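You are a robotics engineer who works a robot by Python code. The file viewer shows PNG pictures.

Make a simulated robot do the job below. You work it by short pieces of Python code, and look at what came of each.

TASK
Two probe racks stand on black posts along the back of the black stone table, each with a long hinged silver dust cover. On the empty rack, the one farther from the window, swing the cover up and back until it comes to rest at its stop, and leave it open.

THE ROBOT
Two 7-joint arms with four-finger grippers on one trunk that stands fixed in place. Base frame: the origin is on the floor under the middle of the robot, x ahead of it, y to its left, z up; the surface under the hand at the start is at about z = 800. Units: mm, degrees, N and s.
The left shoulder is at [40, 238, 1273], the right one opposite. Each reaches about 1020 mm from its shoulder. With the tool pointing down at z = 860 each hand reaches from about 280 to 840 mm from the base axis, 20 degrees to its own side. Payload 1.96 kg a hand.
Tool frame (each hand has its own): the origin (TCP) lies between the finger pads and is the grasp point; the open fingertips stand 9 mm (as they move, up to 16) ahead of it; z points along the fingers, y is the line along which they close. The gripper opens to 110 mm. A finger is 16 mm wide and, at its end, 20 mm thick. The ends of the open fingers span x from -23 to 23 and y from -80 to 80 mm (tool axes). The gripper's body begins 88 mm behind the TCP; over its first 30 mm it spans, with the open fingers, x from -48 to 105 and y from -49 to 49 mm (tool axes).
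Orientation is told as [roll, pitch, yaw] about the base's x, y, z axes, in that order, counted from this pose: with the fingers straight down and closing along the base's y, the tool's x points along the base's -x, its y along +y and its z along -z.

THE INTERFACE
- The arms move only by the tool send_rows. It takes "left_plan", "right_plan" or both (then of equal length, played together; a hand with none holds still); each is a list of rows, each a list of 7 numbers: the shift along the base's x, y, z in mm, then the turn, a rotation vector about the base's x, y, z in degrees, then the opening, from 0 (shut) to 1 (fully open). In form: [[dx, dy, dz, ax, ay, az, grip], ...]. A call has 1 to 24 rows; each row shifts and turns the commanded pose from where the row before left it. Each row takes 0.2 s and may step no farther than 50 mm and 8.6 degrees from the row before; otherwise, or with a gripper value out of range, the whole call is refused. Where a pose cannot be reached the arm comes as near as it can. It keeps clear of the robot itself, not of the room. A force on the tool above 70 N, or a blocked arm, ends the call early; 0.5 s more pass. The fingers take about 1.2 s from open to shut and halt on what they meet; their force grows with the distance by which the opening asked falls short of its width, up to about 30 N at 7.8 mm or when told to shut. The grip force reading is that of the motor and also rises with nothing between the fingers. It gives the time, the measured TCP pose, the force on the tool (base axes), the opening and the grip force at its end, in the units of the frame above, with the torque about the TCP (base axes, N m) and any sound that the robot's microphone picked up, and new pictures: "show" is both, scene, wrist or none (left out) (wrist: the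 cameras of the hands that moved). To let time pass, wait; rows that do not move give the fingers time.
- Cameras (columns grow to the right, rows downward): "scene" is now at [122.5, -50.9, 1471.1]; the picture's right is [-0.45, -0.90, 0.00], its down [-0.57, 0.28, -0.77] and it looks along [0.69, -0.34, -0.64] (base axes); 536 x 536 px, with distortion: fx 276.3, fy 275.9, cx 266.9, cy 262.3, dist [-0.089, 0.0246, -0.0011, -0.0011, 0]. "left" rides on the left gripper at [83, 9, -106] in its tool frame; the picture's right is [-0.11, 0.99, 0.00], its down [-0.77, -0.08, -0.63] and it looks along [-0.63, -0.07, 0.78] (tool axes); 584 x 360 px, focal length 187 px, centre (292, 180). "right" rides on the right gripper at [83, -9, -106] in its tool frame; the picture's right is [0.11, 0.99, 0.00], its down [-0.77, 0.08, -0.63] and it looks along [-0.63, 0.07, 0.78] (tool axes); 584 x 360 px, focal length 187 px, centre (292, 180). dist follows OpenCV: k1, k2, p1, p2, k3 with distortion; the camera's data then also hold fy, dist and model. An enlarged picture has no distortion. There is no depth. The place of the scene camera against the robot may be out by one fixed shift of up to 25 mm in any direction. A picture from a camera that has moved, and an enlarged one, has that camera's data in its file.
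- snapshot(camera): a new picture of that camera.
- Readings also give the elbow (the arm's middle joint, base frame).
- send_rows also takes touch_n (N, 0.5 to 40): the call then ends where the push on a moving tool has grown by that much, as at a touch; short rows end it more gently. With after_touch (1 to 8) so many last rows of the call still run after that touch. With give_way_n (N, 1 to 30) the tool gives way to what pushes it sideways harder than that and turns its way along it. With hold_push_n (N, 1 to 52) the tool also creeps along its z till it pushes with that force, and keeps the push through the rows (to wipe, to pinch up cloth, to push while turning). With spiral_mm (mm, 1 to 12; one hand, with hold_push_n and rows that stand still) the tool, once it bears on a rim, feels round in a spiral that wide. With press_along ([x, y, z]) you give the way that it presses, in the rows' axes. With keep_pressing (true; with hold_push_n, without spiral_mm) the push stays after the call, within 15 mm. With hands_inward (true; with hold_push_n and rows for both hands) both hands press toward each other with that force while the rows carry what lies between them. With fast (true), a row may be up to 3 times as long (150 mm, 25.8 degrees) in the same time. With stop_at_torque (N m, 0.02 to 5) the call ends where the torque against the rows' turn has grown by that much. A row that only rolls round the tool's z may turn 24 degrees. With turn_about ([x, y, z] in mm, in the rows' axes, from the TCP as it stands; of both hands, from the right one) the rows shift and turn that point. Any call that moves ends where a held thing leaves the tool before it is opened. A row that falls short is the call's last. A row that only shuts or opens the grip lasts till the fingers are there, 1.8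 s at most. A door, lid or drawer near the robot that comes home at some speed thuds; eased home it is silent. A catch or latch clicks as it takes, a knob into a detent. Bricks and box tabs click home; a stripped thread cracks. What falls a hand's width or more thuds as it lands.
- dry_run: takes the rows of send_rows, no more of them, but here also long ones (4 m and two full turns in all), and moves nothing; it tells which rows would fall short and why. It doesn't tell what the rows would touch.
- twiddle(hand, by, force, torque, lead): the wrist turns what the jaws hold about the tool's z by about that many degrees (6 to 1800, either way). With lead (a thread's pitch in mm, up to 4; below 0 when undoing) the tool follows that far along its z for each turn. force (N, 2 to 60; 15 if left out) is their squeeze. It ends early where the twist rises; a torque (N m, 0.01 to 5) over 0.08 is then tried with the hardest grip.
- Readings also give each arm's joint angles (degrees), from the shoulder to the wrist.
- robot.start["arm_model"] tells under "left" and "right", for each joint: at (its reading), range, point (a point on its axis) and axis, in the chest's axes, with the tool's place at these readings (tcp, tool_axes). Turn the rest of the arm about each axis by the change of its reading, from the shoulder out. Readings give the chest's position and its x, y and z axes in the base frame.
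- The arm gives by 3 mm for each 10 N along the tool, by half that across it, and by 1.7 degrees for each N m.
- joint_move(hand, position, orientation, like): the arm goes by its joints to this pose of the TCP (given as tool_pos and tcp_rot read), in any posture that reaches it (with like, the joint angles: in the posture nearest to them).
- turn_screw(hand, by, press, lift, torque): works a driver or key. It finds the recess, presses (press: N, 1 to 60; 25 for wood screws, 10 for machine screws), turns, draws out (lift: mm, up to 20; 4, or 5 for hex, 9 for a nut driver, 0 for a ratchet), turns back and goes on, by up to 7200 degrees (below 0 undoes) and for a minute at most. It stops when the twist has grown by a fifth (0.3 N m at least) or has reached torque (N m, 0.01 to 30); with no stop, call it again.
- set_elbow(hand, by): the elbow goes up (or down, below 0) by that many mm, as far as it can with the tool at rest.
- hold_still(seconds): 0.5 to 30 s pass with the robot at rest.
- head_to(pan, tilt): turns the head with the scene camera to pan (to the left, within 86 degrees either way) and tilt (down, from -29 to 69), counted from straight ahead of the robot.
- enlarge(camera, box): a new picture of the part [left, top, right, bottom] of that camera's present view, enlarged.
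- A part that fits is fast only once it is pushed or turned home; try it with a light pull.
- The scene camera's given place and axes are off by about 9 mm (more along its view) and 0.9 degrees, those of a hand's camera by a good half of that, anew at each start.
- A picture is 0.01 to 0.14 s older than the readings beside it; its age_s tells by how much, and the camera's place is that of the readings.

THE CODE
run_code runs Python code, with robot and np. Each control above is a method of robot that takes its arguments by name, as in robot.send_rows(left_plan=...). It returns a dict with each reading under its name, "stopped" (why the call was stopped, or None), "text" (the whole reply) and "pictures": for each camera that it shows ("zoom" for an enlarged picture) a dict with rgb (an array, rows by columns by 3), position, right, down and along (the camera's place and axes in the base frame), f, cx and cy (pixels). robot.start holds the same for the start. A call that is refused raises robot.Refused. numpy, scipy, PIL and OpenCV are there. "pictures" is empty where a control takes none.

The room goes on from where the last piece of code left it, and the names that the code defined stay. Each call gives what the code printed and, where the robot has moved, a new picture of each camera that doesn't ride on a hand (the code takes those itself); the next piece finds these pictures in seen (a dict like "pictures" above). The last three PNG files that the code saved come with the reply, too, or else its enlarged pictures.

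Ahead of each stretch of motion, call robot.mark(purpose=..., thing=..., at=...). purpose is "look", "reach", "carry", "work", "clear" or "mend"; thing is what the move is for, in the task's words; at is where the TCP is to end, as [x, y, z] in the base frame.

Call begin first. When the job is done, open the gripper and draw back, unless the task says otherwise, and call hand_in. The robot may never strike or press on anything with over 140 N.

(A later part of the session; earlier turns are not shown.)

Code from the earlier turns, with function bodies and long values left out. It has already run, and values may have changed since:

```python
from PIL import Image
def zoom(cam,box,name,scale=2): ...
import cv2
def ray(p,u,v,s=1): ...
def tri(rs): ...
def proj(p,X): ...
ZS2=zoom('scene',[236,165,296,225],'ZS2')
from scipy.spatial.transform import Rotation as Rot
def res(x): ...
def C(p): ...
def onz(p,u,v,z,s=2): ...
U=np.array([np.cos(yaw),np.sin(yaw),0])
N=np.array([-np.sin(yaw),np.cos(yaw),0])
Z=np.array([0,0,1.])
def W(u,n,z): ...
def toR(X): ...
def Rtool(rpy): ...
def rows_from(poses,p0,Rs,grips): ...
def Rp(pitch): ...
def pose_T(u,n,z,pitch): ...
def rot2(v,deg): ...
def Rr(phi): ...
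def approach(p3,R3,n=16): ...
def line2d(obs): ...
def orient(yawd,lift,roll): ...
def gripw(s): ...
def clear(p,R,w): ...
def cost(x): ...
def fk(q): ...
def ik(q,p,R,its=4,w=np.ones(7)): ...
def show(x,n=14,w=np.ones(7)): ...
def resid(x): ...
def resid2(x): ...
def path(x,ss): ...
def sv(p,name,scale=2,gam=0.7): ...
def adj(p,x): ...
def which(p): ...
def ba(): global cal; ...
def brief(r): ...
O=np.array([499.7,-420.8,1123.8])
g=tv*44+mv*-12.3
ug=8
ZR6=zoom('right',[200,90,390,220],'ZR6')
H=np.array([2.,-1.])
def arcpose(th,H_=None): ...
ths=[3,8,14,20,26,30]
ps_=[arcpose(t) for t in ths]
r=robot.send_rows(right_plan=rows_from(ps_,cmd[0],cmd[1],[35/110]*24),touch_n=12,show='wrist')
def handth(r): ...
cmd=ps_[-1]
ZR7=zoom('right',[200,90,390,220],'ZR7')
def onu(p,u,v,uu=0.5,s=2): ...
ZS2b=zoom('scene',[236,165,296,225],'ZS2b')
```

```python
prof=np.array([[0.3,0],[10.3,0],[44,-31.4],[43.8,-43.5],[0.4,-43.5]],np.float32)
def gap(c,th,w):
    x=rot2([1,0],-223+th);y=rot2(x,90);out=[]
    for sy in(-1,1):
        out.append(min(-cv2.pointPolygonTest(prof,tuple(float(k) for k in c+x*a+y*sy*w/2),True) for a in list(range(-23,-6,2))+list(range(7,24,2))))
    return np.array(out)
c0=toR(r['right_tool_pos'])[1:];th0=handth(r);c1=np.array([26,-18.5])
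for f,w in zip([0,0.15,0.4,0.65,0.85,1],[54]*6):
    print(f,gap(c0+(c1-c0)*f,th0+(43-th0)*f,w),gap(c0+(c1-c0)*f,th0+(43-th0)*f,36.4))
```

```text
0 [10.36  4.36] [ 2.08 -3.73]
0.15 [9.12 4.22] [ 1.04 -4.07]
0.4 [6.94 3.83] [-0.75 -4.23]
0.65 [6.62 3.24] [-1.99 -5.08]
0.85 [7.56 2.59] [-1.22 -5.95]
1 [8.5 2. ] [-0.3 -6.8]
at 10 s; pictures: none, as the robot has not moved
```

```python
pm=np.array(r['right_tool_pos']);Rm=Rtool(r['right_tcp_rot'])
ug=9
robot.mark(purpose='mend',thing='dust cover of the empty probe rack',at=[float(a) for a in W(ug,*c1)])
u_0=toR(pm)[0]
ps_=[(pm,Rm),(pm,Rm)]+[(W(u_0+(ug-u_0)*f,*(c0+(c1-c0)*f)),Rr(-223+th0+(43-th0)*f)) for f in (0.12,0.35,0.6,0.85,1)]
r=robot.send_rows(right_plan=rows_from(ps_,pm,Rm,[54/110]*24),show='wrist');brief(r)
cmd=ps_[-1]
print(toR(r['right_tool_pos']),handth(r))
ZR9=zoom('right',[190,80,400,220],'ZR9')
```

```text
t: 12.9
right_tool_pos: [508.6, -396.3, 1105.3]
right_tcp_rot: [-89.7, 0.3, 93.3]
right_force: [-0.6, -0.9, 0.2]
right_ft_torque: [0.02, 0.01, 0.01]
right_grip_width: 55.3
right_finger_force: 2.9
right_joint angles: [54.8, 84.7, -89.5, 140.8, -21.7, -69.8, 40.4]
right_elbow: [101.3, -677.1, 1232.3]
right joints allow a turn about the tool's z of: [130.0, -210.0]
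[ 10.42  23.89 -18.5 ] 42.699995887693035
ZR9 {'position': array([ 406.1, -484.5, 1115.4]), 'right': array([ 0.  , -0.11, -0.99]), 'down': array([-0.68,  0.73, -0.08]), 'along': array([ 0.74,  0.67, -0.07]), 'f': 481.5, 'cx': 284.3, 'cy': 257.1, 'age_s': 0.044, 'rgb': (360, 584, 3)}
at 13 s; pictures: scene, ZR9.png
```

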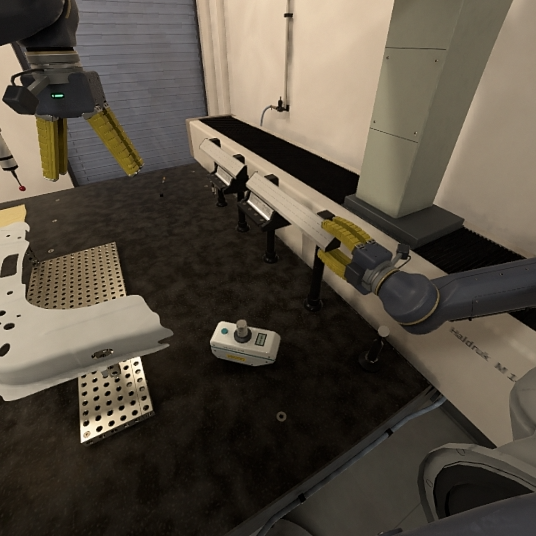

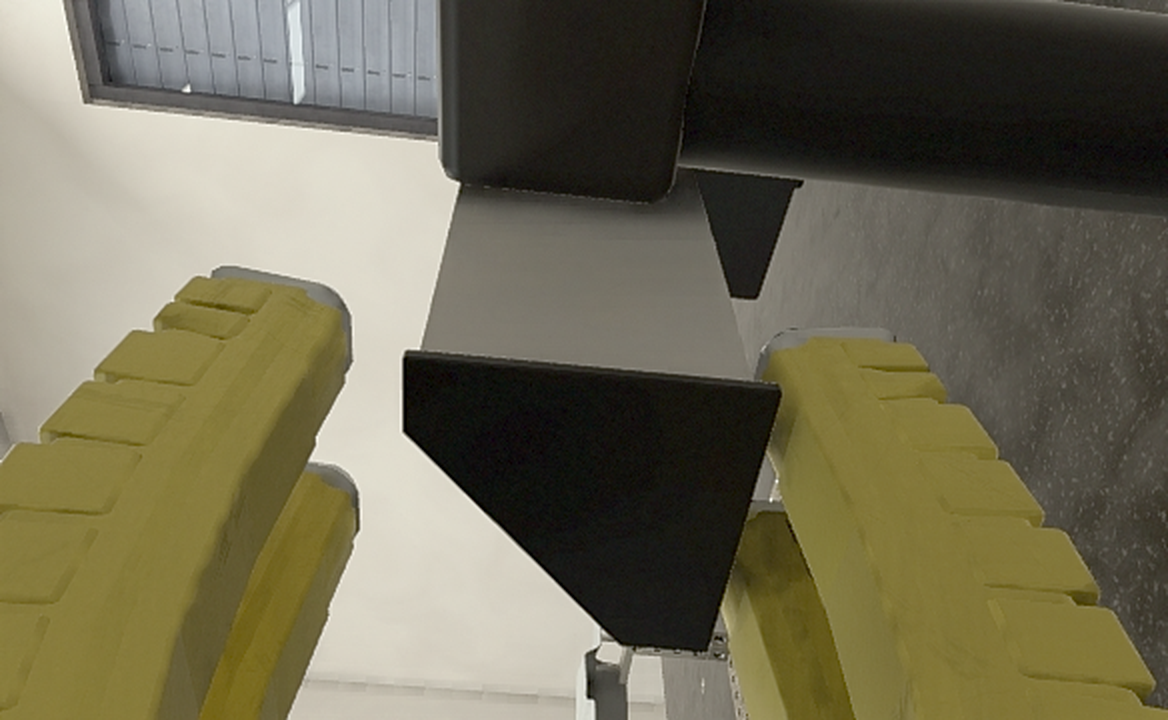

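```python
pm=np.array(r['right_tool_pos']);Rm=Rtool(r['right_tcp_rot'])
g2=np.array([26,-16.]);ug=10.4
def arcpose(th,gg=None):
    gg=g2 if gg is None else gg
    return W(ug,*(H+rot2(gg-H,th))),Rr(-180+th)
robot.mark(purpose='work',thing='dust cover of the empty probe rack',at=[float(a) for a in arcpose(110)[0]])
ths=[1,5,10,15,20,25,29]
ps_=[arcpose(t) for t in ths]
r=robot.send_rows(right_plan=rows_from(ps_,pm,Rm,[54/110]*24),touch_n=15,show='wrist');brief(r)
print('hand angle',handth(r)-43,toR(r['right_tool_pos']),toR(ps_[-1][0]))
cmd=ps_[-1]
ZR10=zoom('right',[190,80,400,220],'ZR10')
ZS6=zoom('scene',[235,160,365,290],'ZS6')
```

```text
t: 14.8
right_tool_pos: [506.7, -391.5, 1111.3]
right_tcp_rot: [-89.6, -19.1, 93.5]
right_force: [-0.4, 1.4, -4.2]
right_ft_torque: [0.0, 0.0, 0.05]
right_grip_width: 55.9
right_finger_force: 4.6
right_joint angles: [52.8, 84.7, -86.2, 141.8, -19.9, -69.8, 58.1]
right_elbow: [100.2, -677.4, 1227.0]
right joints allow a turn about the tool's z of: [110.0, -230.0]
stopped in row 7 (right hand): the force on the tool changed by as much as was asked; the commanded pose now lies on the row's line, as far along as the tool got
hand angle 19.100026983186382 [  8.83  28.8  -12.5 ] [10.4  30.26 -2.48]
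ZR10 {'position': array([ 405.9, -479.3, 1094.4]), 'right': array([-0.02,  0.22, -0.97]), 'down': array([-0.67,  0.72,  0.18]), 'along': array([0.74, 0.66, 0.14]), 'f': 481.5, 'cx': 284.3, 'cy': 257.1, 'age_s': 0.04, 'rgb': (360, 584, 3)}
ZS6 {'position': array([ 122.6,  -51. , 1471.1]), 'right': array([-0.44, -0.9 , -0.  ]), 'down': array([-0.57,  0.28, -0.77]), 'along': array([ 0.69, -0.34, -0.64]), 'f': 1114.5, 'cx': 130.2, 'cy': 422.2, 'age_s': 0.026, 'rgb': (536, 536, 3)}
at 15 s; pictures: scene, ZR10.png, ZS6.png
```

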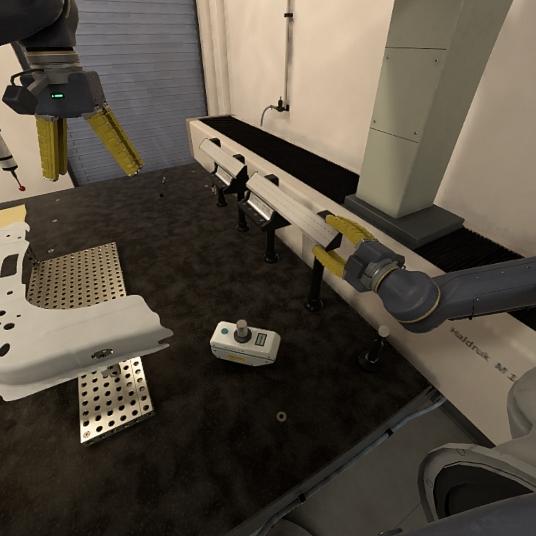

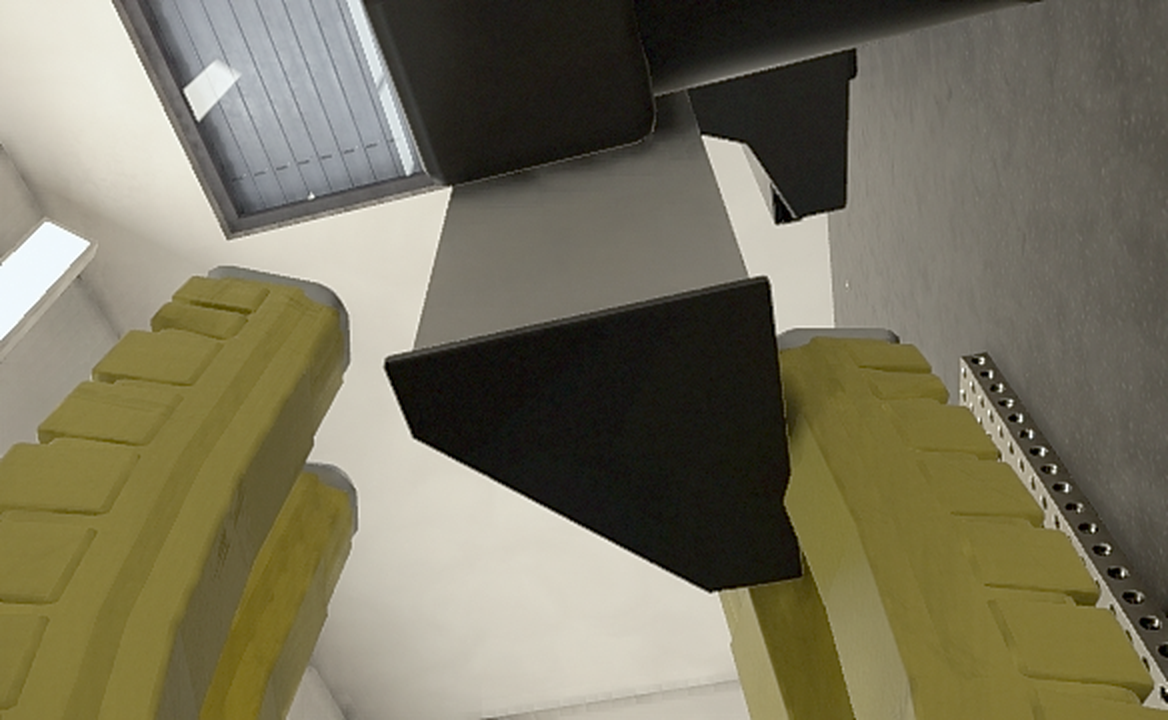

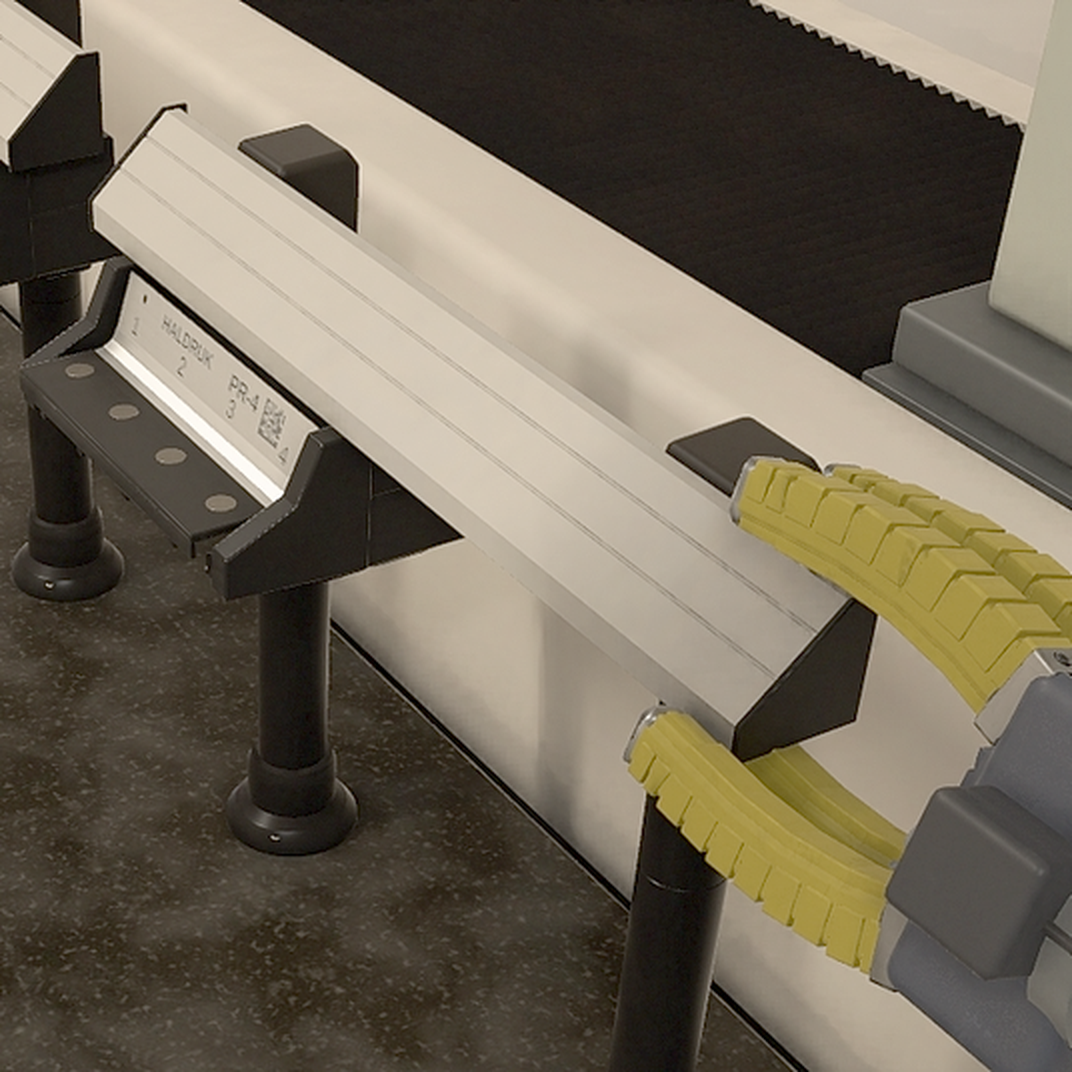

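```python
pt=np.array(r['right_tool_pos']);Rt=Rtool(r['right_tcp_rot'])
def ontoolx(p,u,v,xx):
    o,d=ray(C(p),u,v,2);o=Rt.T@(o-pt);d=Rt.T@d;return o+d*(xx-o[0])/d[0]
for uv in ((349,368),(315,438),(245,558),(215,719),(784,500),(820,600),(845,719)):print(uv,ontoolx(ZR10,*uv,8))
for k,b in (('A',(386,362)),('B',(413,436)),('C',(711,591)),('D',(800,578)),('E',(769,280))):print(k,onu(ZR10,*b))
ZR11=zoom('right',[310,115,390,205],'ZR11')
ZS7=zoom('scene',[305,225,350,270],'ZS7')
ZL4=zoom('left',[5,105,95,165],'ZL4')
```

```text
(349, 368) [  8.   -30.25  14.67]
(315, 438) [  8.   -31.41  -2.85]
(245, 558) [  8.   -34.14 -26.  ]
(215, 719) [  8.   -31.25 -47.55]
(784, 500) [ 8.   28.11 -7.85]
(820, 600) [  8.    29.04 -25.84]
(845, 719) [  8.    28.07 -42.66]
A [-0.18  0.18]
B [10.07  0.53]
C [ 43.68 -30.46]
D [ 44.12 -42.45]
E [ -0.07 -42.83]
ZR11 {'position': array([ 405.9, -479.3, 1094.4]), 'right': array([-0.02,  0.22, -0.97]), 'down': array([-0.67,  0.72,  0.18]), 'along': array([0.74, 0.66, 0.14]), 'f': 748.9, 'cx': 60.0, 'cy': 260.0, 'age_s': 0.04, 'rgb': (360, 584, 3)}
ZS7 {'position': array([ 122.6,  -51. , 1471.1]), 'right': array([-0.44, -0.9 , -0.  ]), 'down': array([-0.57,  0.28, -0.77]), 'along': array([ 0.69, -0.34, -0.64]), 'f': 3232.0, 'cx': -446.6, 'cy': 442.7, 'age_s': 0.026, 'rgb': (536, 536, 3)}
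ZL4 {'position': array([ 579.9,   61.7, 1392.2]), 'right': array([0.46, 0.89, 0.  ]), 'down': array([ 0.69, -0.36,  0.63]), 'along': array([ 0.56, -0.29, -0.78]), 'f': 1123.4, 'cx': 1744.0, 'cy': 450.0, 'age_s': 0.04, 'rgb': (360, 584, 3)}
at 15 s; pictures: ZR11.png, ZS7.png, ZL4.png
```

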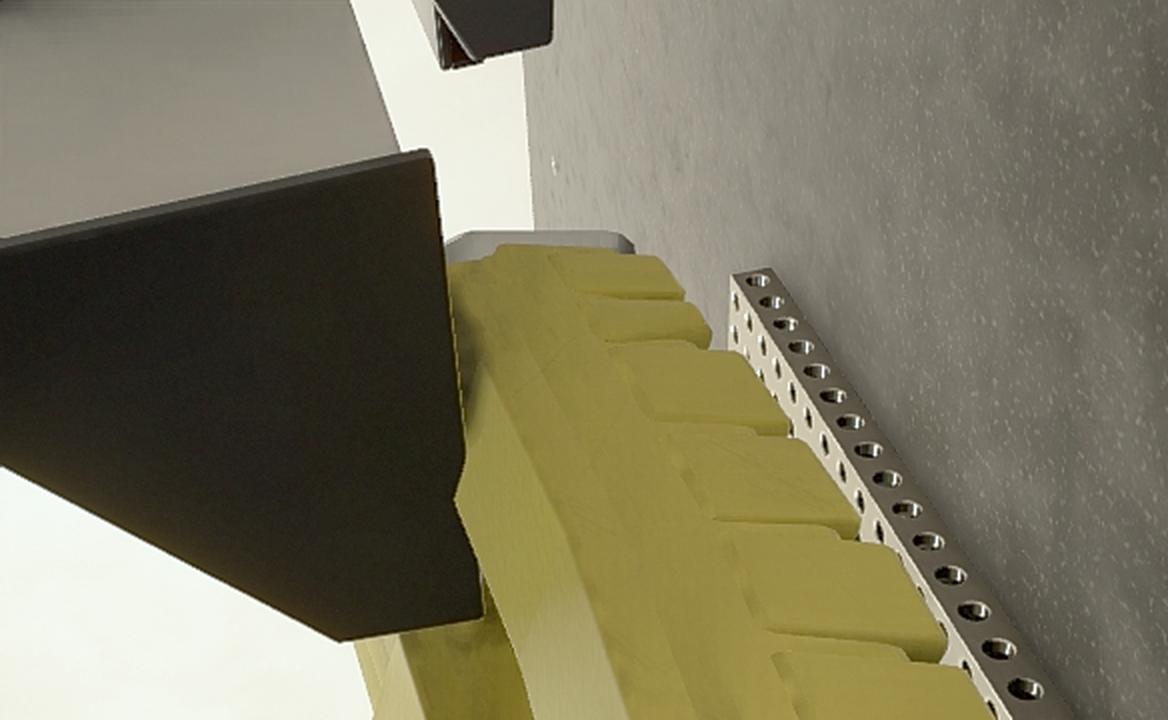

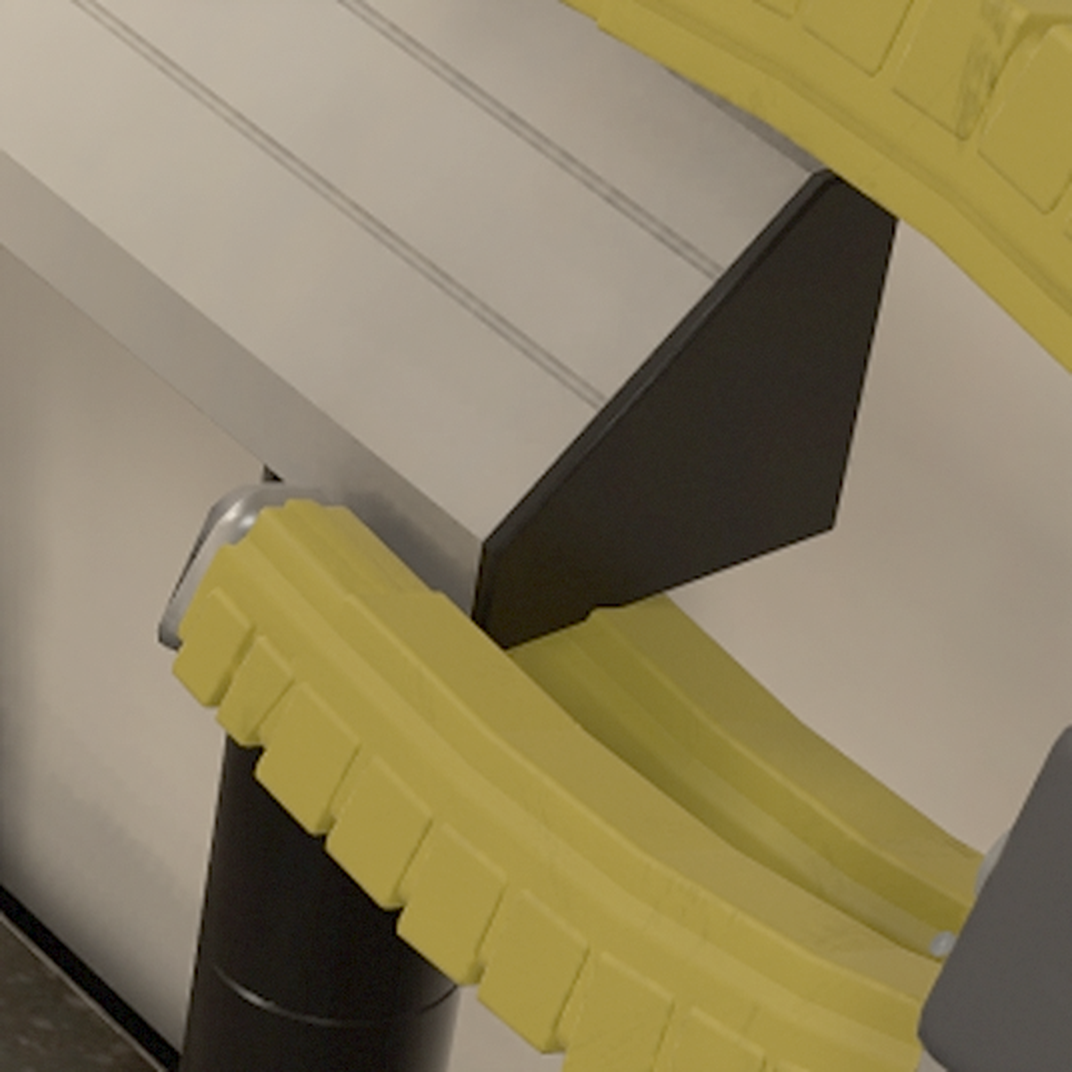

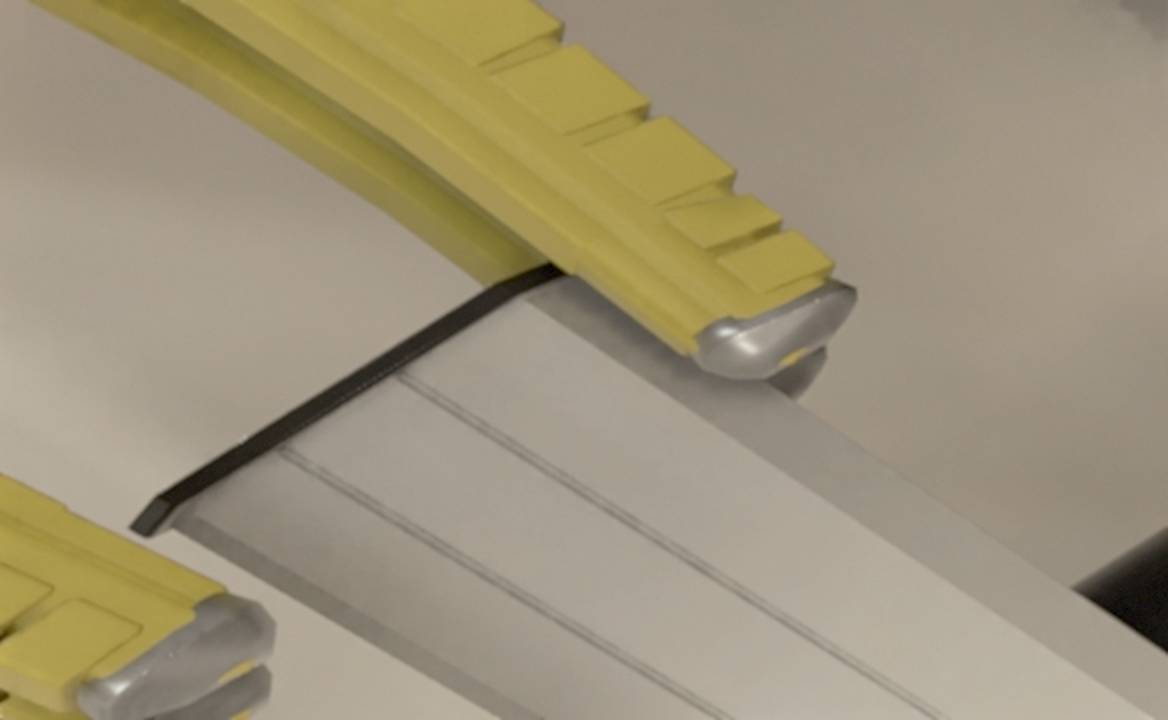

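```python
ZS2c=robot.enlarge(camera='scene',box=[236,165,296,225])['pictures']['zoom']
def gr(p):return cv2.GaussianBlur(cv2.cvtColor(p['rgb'],cv2.COLOR_RGB2GRAY).astype(np.float32),(0,0),1.0)
def shift(a,b,box):
    l,t,rr,bb=box;m=8
    M=np.eye(2,3,dtype=np.float32);M[0,2]=m;M[1,2]=m
    try:
        cc,M=cv2.findTransformECC(a[t:bb,l:rr].copy(),b[t-m:bb+m,l-m:rr+m].copy(),M,cv2.MOTION_TRANSLATION,(3,200,1e-6),None,1)
    except Exception as e: return None
    return M[:,2]-m
boxes={'post':(280,70,400,125),'label':(150,290,230,360),'plateA':(180,48,205,66),'plateC':(78,150,104,205),'groove_end':(120,88,165,140),'other rack':(60,10,125,130)}
for nm,z in (('b',ZS2b),('c',ZS2c)):
    print(nm,{k:shift(gr(ZS2),gr(z),b) for k,b in boxes.items()})
crop=np.hstack([z['rgb'][40:260,70:220] for z in (ZS2,ZS2c)])
Image.fromarray(((crop/255.)**0.6*255).astype(np.uint8)).resize((1500,1100),Image.BICUBIC).save('cmp.png')
```

```text
b {'post': array([ 1.17, -0.06], dtype=float32), 'label': array([ 1.11, -0.07], dtype=float32), 'plateA': array([ 1.12, -0.07], dtype=float32), 'plateC': array([ 1.13, -0.14], dtype=float32), 'groove_end': array([ 1.23, -0.2 ], dtype=float32), 'other rack': array([ 1.11, -0.13], dtype=float32)}
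c {'post': array([ 0.66, -0.33], dtype=float32), 'label': array([ 0.56, -0.23], dtype=float32), 'plateA': array([ 0.63, -0.33], dtype=float32), 'plateC': array([ 0.56, -0.3 ], dtype=float32), 'groove_end': array([ 0.68, -0.43], dtype=float32), 'other rack': array([ 0.62, -0.39], dtype=float32)}
at 15 s; pictures: cmp.png
```

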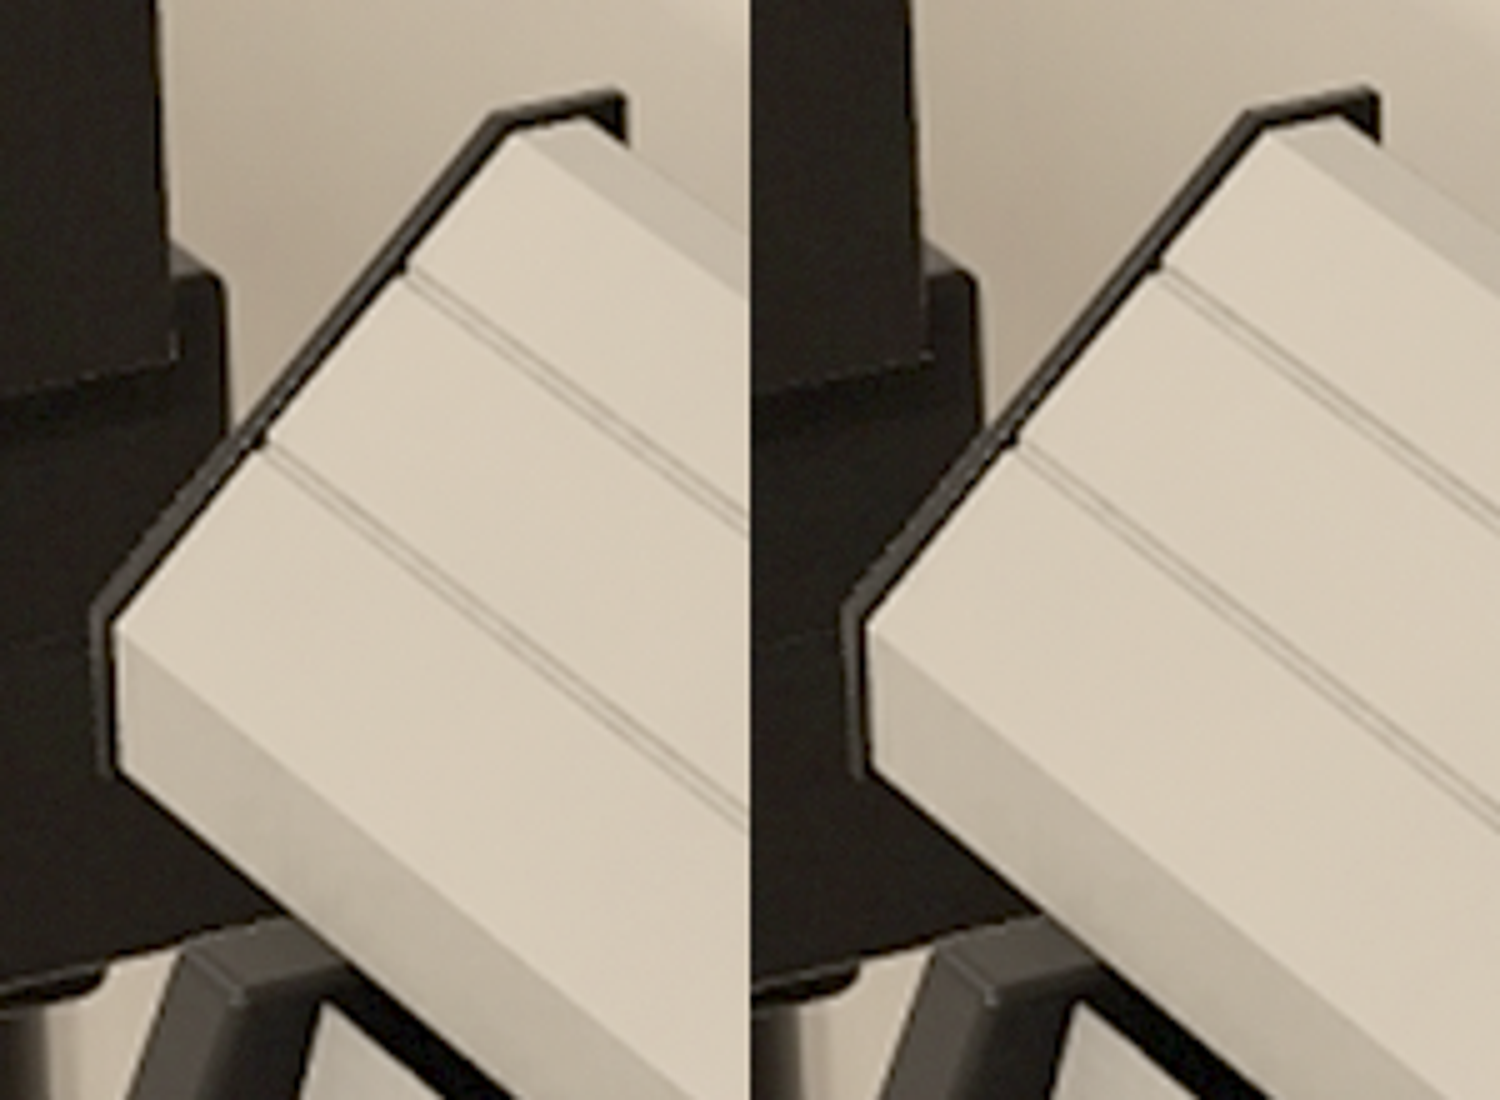

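```python
pm=np.array(r['right_tool_pos']);Rm=Rtool(r['right_tcp_rot'])
Kt=np.array([23,27.6,13.])
def Rk(roll,yw): return Rot.from_euler('z',yw,degrees=True).as_matrix()@Rr(-180+roll)
def poseK(u,n,z,roll,yw):
    R=Rk(roll,yw);return W(u,n,z)-R@Kt,R
k0=toR(pm+Rm@Kt);print(k0)
FP={(sy,nm):np.array([[x,sy*(27.6+dy),z] for x in xs for dy in(0,7,14,22) for z in np.arange(-70,15,1.)]) for sy in(1,-1) for nm,xs in(('b',(7,15,23)),('f',(-7,-15,-23)))}
def gaps(p,R,th=0):
    out={}
    pr=np.array([H+rot2(a-H,th) for a in prof],np.float32)
    for key,F in FP.items():
        X=(p+F@R.T-O)@np.column_stack([U,N,Z])
        d=lambda pr,Y:min([-cv2.pointPolygonTest(pr,(float(a[1]),float(a[2])),True) for a in Y] or [99])
        out[('lo' if key[0]>0 else 'up')+key[1]]=(round(d(prof,X[(X[:,0]>-0.5)&(X[:,0]<3)]),1),round(d(pr,X[X[:,0]>3]),1))
    return out
k1=np.array([52,30,-47.5])
fs=[0.03,0.15,0.35,0.57,0.78,0.93,1];zs=[-49.5,-51,-50.5,-49.5,-48.5,-48,-47.5]
mend=[poseK(k0[0]+(k1[0]-k0[0])*f,k0[1]+(k1[1]-k0[1])*f,z,19.1+(2-19.1)*f,-25*f) for f,z in zip(fs,zs)]
kc=np.array([30,-43.])
lift=[poseK(52,*(H+rot2(kc-H,t)),2,-25) for t in(1,6,11,16,21,25)]
q=np.array(r['right_joint angles'])
for (p,R),t in zip(mend+lift,[0]*7+[1,6,11,16,21,25]):
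    q=ik(q,p,R,6);print(toR(p).round(0),q.round(0),fk(q)[2][3].round(0),gaps(p,R,t))
print(robot.dry_run(right_plan=rows_from(mend+lift,pm,Rm,[54/110]*24))['text'])
```

```text
[ 21.61  16.11 -46.19]
[ 10.  30. -16.] [ 52.  84. -87. 142. -20. -72.  58.] [ 104. -674. 1226.] {'lob': (0.9, 0.9), 'lof': (1.4, 1.1), 'upb': (3.0, 3.0), 'upf': (20.9, 20.7)}
[ 14.  33. -18.] [ 52.  81. -86. 142. -16. -78.  56.] [ 120. -670. 1214.] {'lob': (2.9, 2.9), 'lof': (4.8, 3.0), 'upb': (1.9, 1.9), 'upf': (23.0, 21.9)}
[ 22.  39. -18.] [ 52.  77. -86. 143.  -8. -89.  52.] [ 148. -661. 1194.] {'lob': (3.4, 3.4), 'lof': (11.4, 5.9), 'upb': (4.1, 3.3), 'upf': (29.3, 25.8)}
[ 31.  45. -19.] [  52.   71.  -84.  143.   -1. -101.   49.] [ 178. -647. 1171.] {'lob': (4.7, 3.4), 'lof': (20.0, 8.7), 'upb': (12.9, 6.9), 'upf': (37.4, 30.0)}
[ 40.  50. -19.] [  52.   66.  -82.  142.    6. -112.   47.] [ 207. -630. 1149.] {'lob': (5.0, 3.4), 'lof': (30.0, 11.1), 'upb': (22.3, 12.3), 'upf': (46.2, 33.6)}
[ 46.  54. -19.] [  51.   63.  -80.  141.   11. -120.   46.] [ 225. -616. 1133.] {'lob': (7.3, 3.6), 'lof': (38.1, 12.7), 'upb': (29.5, 15.8), 'upf': (53.0, 35.8)}
[ 50.  55. -19.] [  51.   61.  -79.  140.   13. -123.   45.] [ 233. -609. 1125.] {'lob': (10.3, 3.5), 'lof': (42.6, 13.3), 'upb': (33.4, 17.6), 'upf': (56.8, 36.8)}
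[ 50.  56. -14.] [  51.   61.  -78.  141.   14. -124.   45.] [ 234. -609. 1126.] {'lob': (10.2, -0.7), 'lof': (43.2, 12.9), 'upb': (37.6, 21.5), 'upf': (60.9, 40.5)}
[ 50.  60. -11.] [  51.   60.  -78.  141.   15. -125.   45.] [ 237. -606. 1125.] {'lob': (13.6, -0.5), 'lof': (46.7, 13.0), 'upb': (41.9, 24.7), 'upf': (65.2, 41.9)}
[50. 63. -8.] [  51.   60.  -77.  142.   16. -125.   45.] [ 240. -604. 1123.] {'lob': (16.8, -0.6), 'lof': (49.9, 13.2), 'upb': (46.3, 27.6), 'upf': (69.6, 42.9)}
[50. 66. -5.] [  51.   59.  -77.  142.   16. -126.   45.] [ 243. -602. 1122.] {'lob': (19.8, -0.6), 'lof': (52.8, 13.5), 'upb': (50.7, 30.1), 'upf': (74.0, 43.4)}
[50. 69. -2.] [  52.   59.  -76.  142.   17. -127.   44.] [ 246. -600. 1120.] {'lob': (22.5, -0.7), 'lof': (55.6, 14.1), 'upb': (55.1, 32.3), 'upf': (78.4, 43.5)}
[50. 71.  1.] [  52.   59.  -76.  142.   18. -128.   44.] [ 248. -599. 1120.] {'lob': (24.6, -0.7), 'lof': (57.7, 14.7), 'upb': (58.5, 33.8), 'upf': (81.9, 43.3)}
every row is in reach
at 15 s; pictures: scene
```

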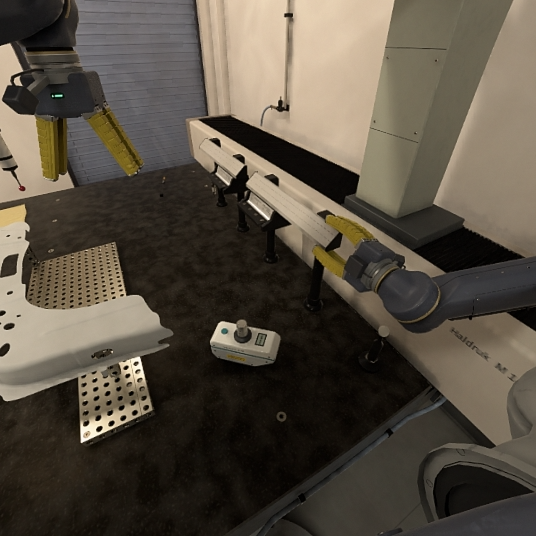

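```python
def Rk(roll,yw,pit=0): return Rot.from_euler('z',yw,degrees=True).as_matrix()@Rot.from_rotvec(N*np.radians(pit)).as_matrix()@Rr(-180+roll)
def poseK(u,n,z,roll,yw,pit=0):
    R=Rk(roll,yw,pit);return W(u,n,z)-R@Kt,R
k1=np.array([55,29,-49.]);o1=np.array([-4,-23,6.]);o0=np.array([19.1,0,0])
fs=[0.02,0.14,0.35,0.57,0.78,0.93,1];zs=[-49.5,-50.3,-50.3,-50,-49.7,-49.3,-49]
mend=[poseK(k0[0]+(k1[0]-k0[0])*f,k0[1]+(k1[1]-k0[1])*f,z,*(o0+(o1-o0)*f)) for f,z in zip(fs,zs)]
kc=np.array([29,-44.])
tl=[1,6,11,16,21,25]
lift=[poseK(55,*(H+rot2(kc-H,t)),*o1) for t in tl]
q=np.array(r['right_joint angles'])
for (p,R),t in zip(mend+lift,[0]*7+tl):
    q=ik(q,p,R,6);print(toR(p).round(0),q.round(0),fk(q)[2][3].round(0),gaps(p,R,t))
rws=rows_from(mend+lift,pm,Rm,[54/110]*24)
print(robot.dry_run(right_plan=rws)['text'],max(np.linalg.norm(a[3:6]) for a in rws))
```

```text
[  9.  29. -16.] [ 52.  84. -87. 141. -21. -71.  58.] [ 103. -675. 1227.] {'lob': (0.8, 0.8), 'lof': (1.1, 0.9), 'upb': (3.2, 3.2), 'upf': (20.7, 20.5)}
[ 15.  33. -17.] [ 53.  82. -86. 142. -15. -77.  54.] [ 118. -671. 1217.] {'lob': (2.0, 2.1), 'lof': (4.3, 2.8), 'upb': (3.1, 2.8), 'upf': (23.8, 22.5)}
[ 24.  39. -18.] [ 54.  77. -85. 143.  -6. -87.  48.] [ 146. -662. 1199.] {'lob': (2.4, 2.6), 'lof': (10.8, 5.9), 'upb': (6.5, 3.8), 'upf': (31.0, 26.5)}
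[ 34.  45. -19.] [ 55.  72. -84. 143.   3. -98.  43.] [ 177. -649. 1180.] {'lob': (3.0, 3.3), 'lof': (19.1, 9.1), 'upb': (16.3, 8.0), 'upf': (39.7, 30.0)}
[ 44.  51. -21.] [  55.   67.  -82.  143.   12. -109.   40.] [ 206. -634. 1163.] {'lob': (2.1, 2.4), 'lof': (28.4, 12.0), 'upb': (27.1, 12.8), 'upf': (49.6, 32.7)}
[ 52.  54. -22.] [  55.   64.  -81.  142.   18. -116.   39.] [ 226. -621. 1151.] {'lob': (3.9, 1.5), 'lof': (36.2, 13.9), 'upb': (35.5, 16.0), 'upf': (57.4, 34.2)}
[ 55.  56. -22.] [  55.   62.  -80.  141.   21. -120.   38.] [ 235. -615. 1145.] {'lob': (7.3, 1.5), 'lof': (40.0, 14.6), 'upb': (40.0, 17.5), 'upf': (61.5, 34.8)}
[ 55.  57. -16.] [  56.   62.  -79.  142.   22. -120.   38.] [ 236. -615. 1147.] {'lob': (7.6, -2.5), 'lof': (40.3, 12.8), 'upb': (44.6, 21.8), 'upf': (66.0, 38.7)}
[ 55.  60. -14.] [  56.   62.  -79.  142.   23. -121.   38.] [ 239. -613. 1145.] {'lob': (11.1, -1.6), 'lof': (43.7, 13.3), 'upb': (48.9, 24.8), 'upf': (70.3, 39.7)}
[ 55.  64. -11.] [  56.   61.  -78.  142.   23. -122.   38.] [ 243. -610. 1143.] {'lob': (14.2, -0.5), 'lof': (46.8, 13.9), 'upb': (53.3, 27.4), 'upf': (74.7, 40.3)}
[55. 67. -8.] [  56.   61.  -78.  143.   24. -123.   38.] [ 246. -608. 1142.] {'lob': (17.0, 0.5), 'lof': (49.7, 14.8), 'upb': (57.7, 29.7), 'upf': (79.1, 40.4)}
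[55. 70. -4.] [  56.   60.  -77.  143.   25. -124.   38.] [ 249. -606. 1141.] {'lob': (19.7, 0.5), 'lof': (52.2, 15.8), 'upb': (62.1, 31.6), 'upf': (83.6, 40.2)}
[55. 72. -1.] [  56.   60.  -77.  143.   26. -125.   38.] [ 251. -605. 1141.] {'lob': (21.3, 0.4), 'lof': (54.0, 16.6), 'upb': (65.7, 32.8), 'upf': (87.1, 40.3)}
every row is in reach 7.118789955725791
at 15 s; pictures: scene
```

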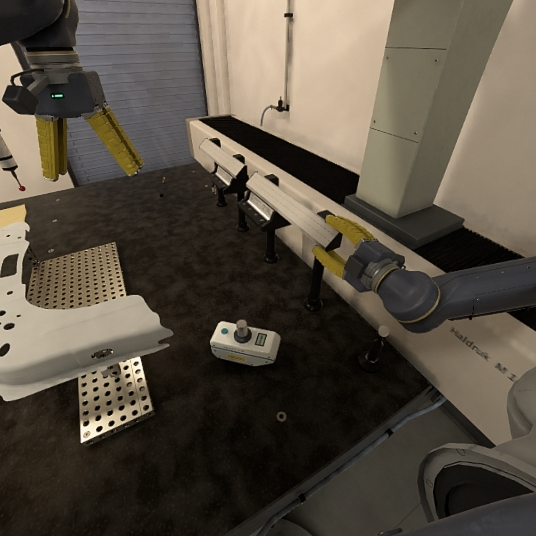

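```python
zs=[-49.5,-50.5,-51,-51,-51,-51,-50.5]
mend=[poseK(k0[0]+(k1[0]-k0[0])*f,k0[1]+(k1[1]-k0[1])*f,z,*(o0+(o1-o0)*f)) for f,z in zip(fs,zs)]
rws=rows_from(mend+lift,pm,Rm,[54/110]*24)
robot.mark(purpose='mend',thing='dust cover of the empty probe rack',at=[float(a) for a in mend[-1][0]])
r=robot.send_rows(right_plan=rws[:7]);brief(r)
def Kpos(r): return toR(np.array(r['right_tool_pos'])+Rtool(r['right_tcp_rot'])@Kt)
print('K',Kpos(r));cmd=mend[-1]
if r['stopped'] is None and np.linalg.norm(r['right_force'])<4 and r['right_elbow'][2]>1110 and np.linalg.norm(Kpos(r)-[55,29,-50.5])<4:
    robot.mark(purpose='work',thing='dust cover of the empty probe rack',at=[float(a) for a in lift[-1][0]])
    r=robot.send_rows(right_plan=rws[7:],touch_n=22);brief(r);print('K',Kpos(r),H+rot2(kc-H,25));cmd=lift[-1]
ZR12=zoom('right',[170,60,450,240],'ZR12')
ZS8=zoom('scene',[235,160,365,290],'ZS8')
ZL5=zoom('left',[0,100,130,200],'ZL5')
```

```text
t: 16.6
right_tool_pos: [552.2, -360.6, 1100.0]
right_tcp_rot: [-84.4, 4.2, 70.7]
right_force: [-0.1, -0.1, 0.4]
right_ft_torque: [-0.01, -0.01, 0.01]
right_grip_width: 55.3
right_finger_force: 2.9
right_joint angles: [55.5, 62.1, -80.4, 140.9, 20.3, -120.0, 38.5]
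right_elbow: [234.9, -613.1, 1143.0]
right joints allow a turn about the tool's z of: [250.0, -260.0]
K [ 55.87  29.73 -50.78]
t: 18.3
right_tool_pos: [551.8, -356.9, 1109.3]
right_tcp_rot: [-84.0, 4.4, 70.9]
right_force: [0.5, -0.9, -6.7]
right_ft_torque: [0.04, -0.04, 0.01]
right_grip_width: 56.1
right_finger_force: 5.9
right_joint angles: [55.4, 61.5, -78.7, 141.8, 22.5, -121.5, 37.7]
right_elbow: [240.6, -614.1, 1146.2]
right joints allow a turn about the tool's z of: [250.0, -260.0]
stopped in row 5 (right hand): the force on the tool changed by as much as was asked; the commanded pose now lies on the row's line, as far along as the tool got
K [ 55.57  33.43 -41.46] [ 44.64 -28.56]
ZR12 {'position': array([ 426.5, -399.5, 1134.7]), 'right': array([-0.16, -0.13, -0.98]), 'down': array([-0.35,  0.93, -0.07]), 'along': array([ 0.92,  0.33, -0.19]), 'f': 374.5, 'cx': 256.0, 'cy': 240.0, 'age_s': 0.037, 'rgb': (360, 584, 3)}
ZS8 {'position': array([ 122.6,  -51. , 1471.1]), 'right': array([-0.44, -0.9 , -0.  ]), 'down': array([-0.57,  0.28, -0.77]), 'along': array([ 0.69, -0.34, -0.64]), 'f': 1114.5, 'cx': 130.2, 'cy': 422.2, 'age_s': 0.023, 'rgb': (536, 536, 3)}
ZL5 {'position': array([ 579.6,   63.2, 1392. ]), 'right': array([ 0.46,  0.89, -0.  ]), 'down': array([ 0.69, -0.35,  0.63]), 'along': array([ 0.56, -0.29, -0.78]), 'f': 674.0, 'cx': 1051.2, 'cy': 288.0, 'age_s': 0.037, 'rgb': (360, 584, 3)}
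at 18 s; pictures: scene, ZR12.png, ZS8.png, ZL5.png
```

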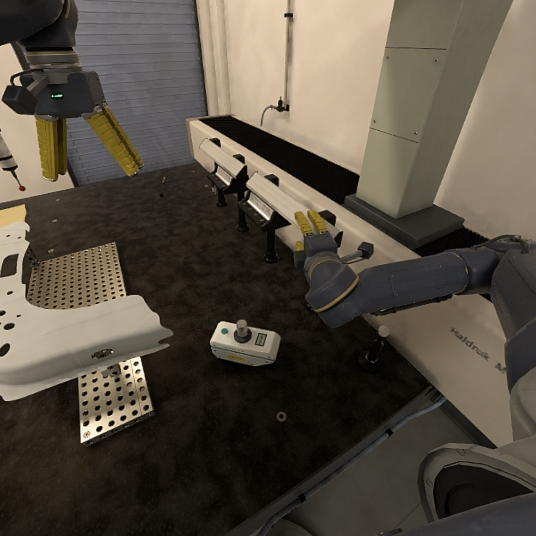

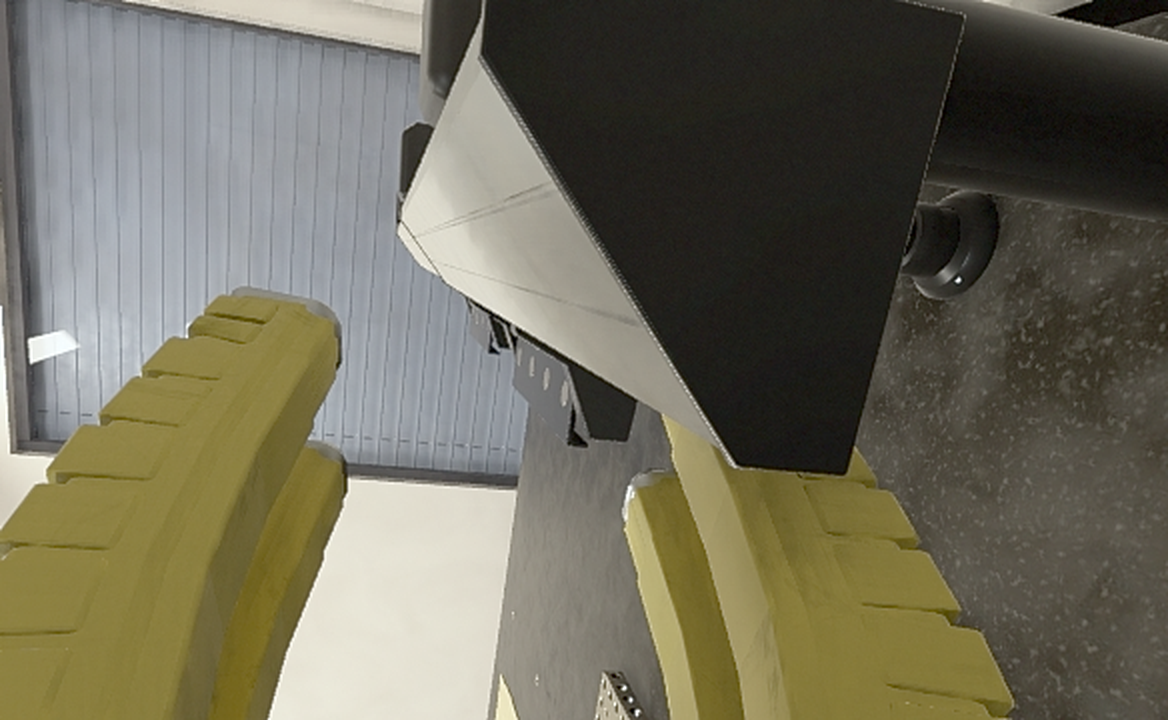

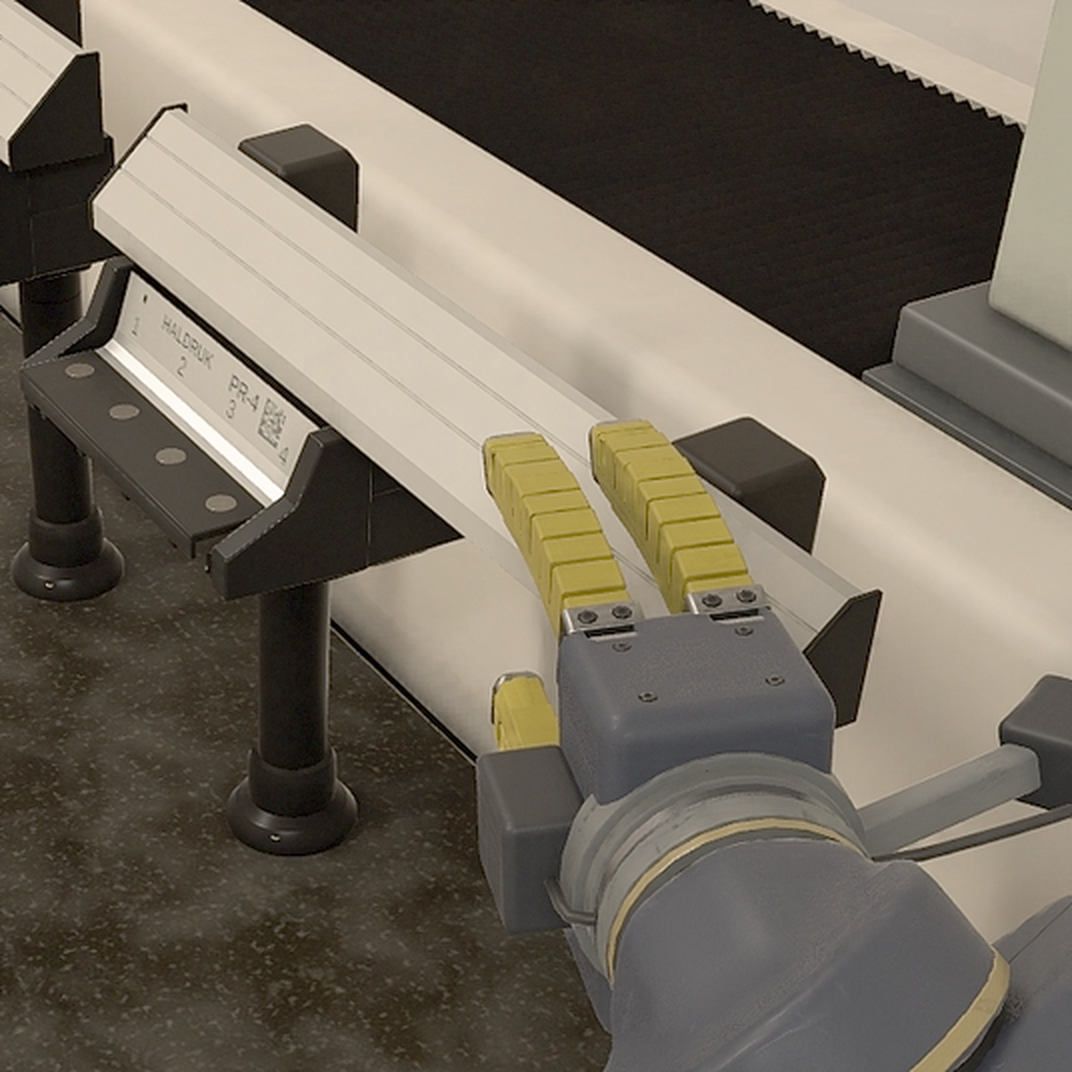

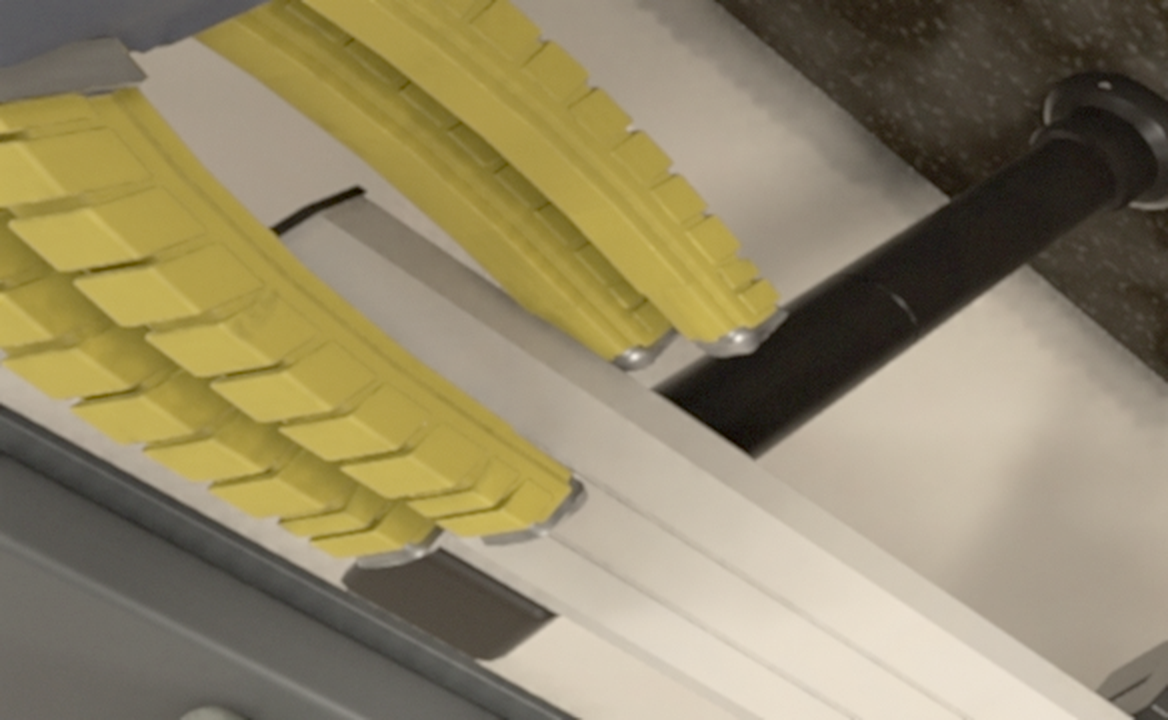

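```python
def farcheck():
    z=robot.enlarge(camera='scene',box=[236,165,296,225])['pictures']['zoom']
    print({k:shift(gr(ZS2),gr(z),b) for k,b in boxes.items()});return z
zc=farcheck()
ZR13=zoom('right',[250,90,370,200],'ZR13')
ZL6=zoom('left',[40,110,110,165],'ZL6')
R4=robot.snapshot(camera='right')['pictures']['right'];sv(R4,'R4')
```

```text
{'post': array([ 0.88, -0.33], dtype=float32), 'label': array([ 0.77, -0.26], dtype=float32), 'plateA': array([ 0.78, -0.32], dtype=float32), 'plateC': array([ 0.78, -0.31], dtype=float32), 'groove_end': array([ 0.87, -0.41], dtype=float32), 'other rack': array([ 0.8 , -0.39], dtype=float32)}
ZR13 {'position': array([ 426.5, -399.5, 1134.7]), 'right': array([-0.16, -0.13, -0.98]), 'down': array([-0.35,  0.93, -0.07]), 'along': array([ 0.92,  0.33, -0.19]), 'f': 612.8, 'cx': 233.1, 'cy': 294.5, 'age_s': 0.037, 'rgb': (360, 584, 3)}
ZL6 {'position': array([ 579.6,   63.2, 1392. ]), 'right': array([ 0.46,  0.89, -0.  ]), 'down': array([ 0.69, -0.35,  0.63]), 'along': array([ 0.56, -0.29, -0.78]), 'f': 1225.5, 'cx': 1712.4, 'cy': 458.2, 'age_s': 0.037, 'rgb': (360, 584, 3)}
at 18 s; pictures: ZR13.png, ZL6.png, R4.png
```

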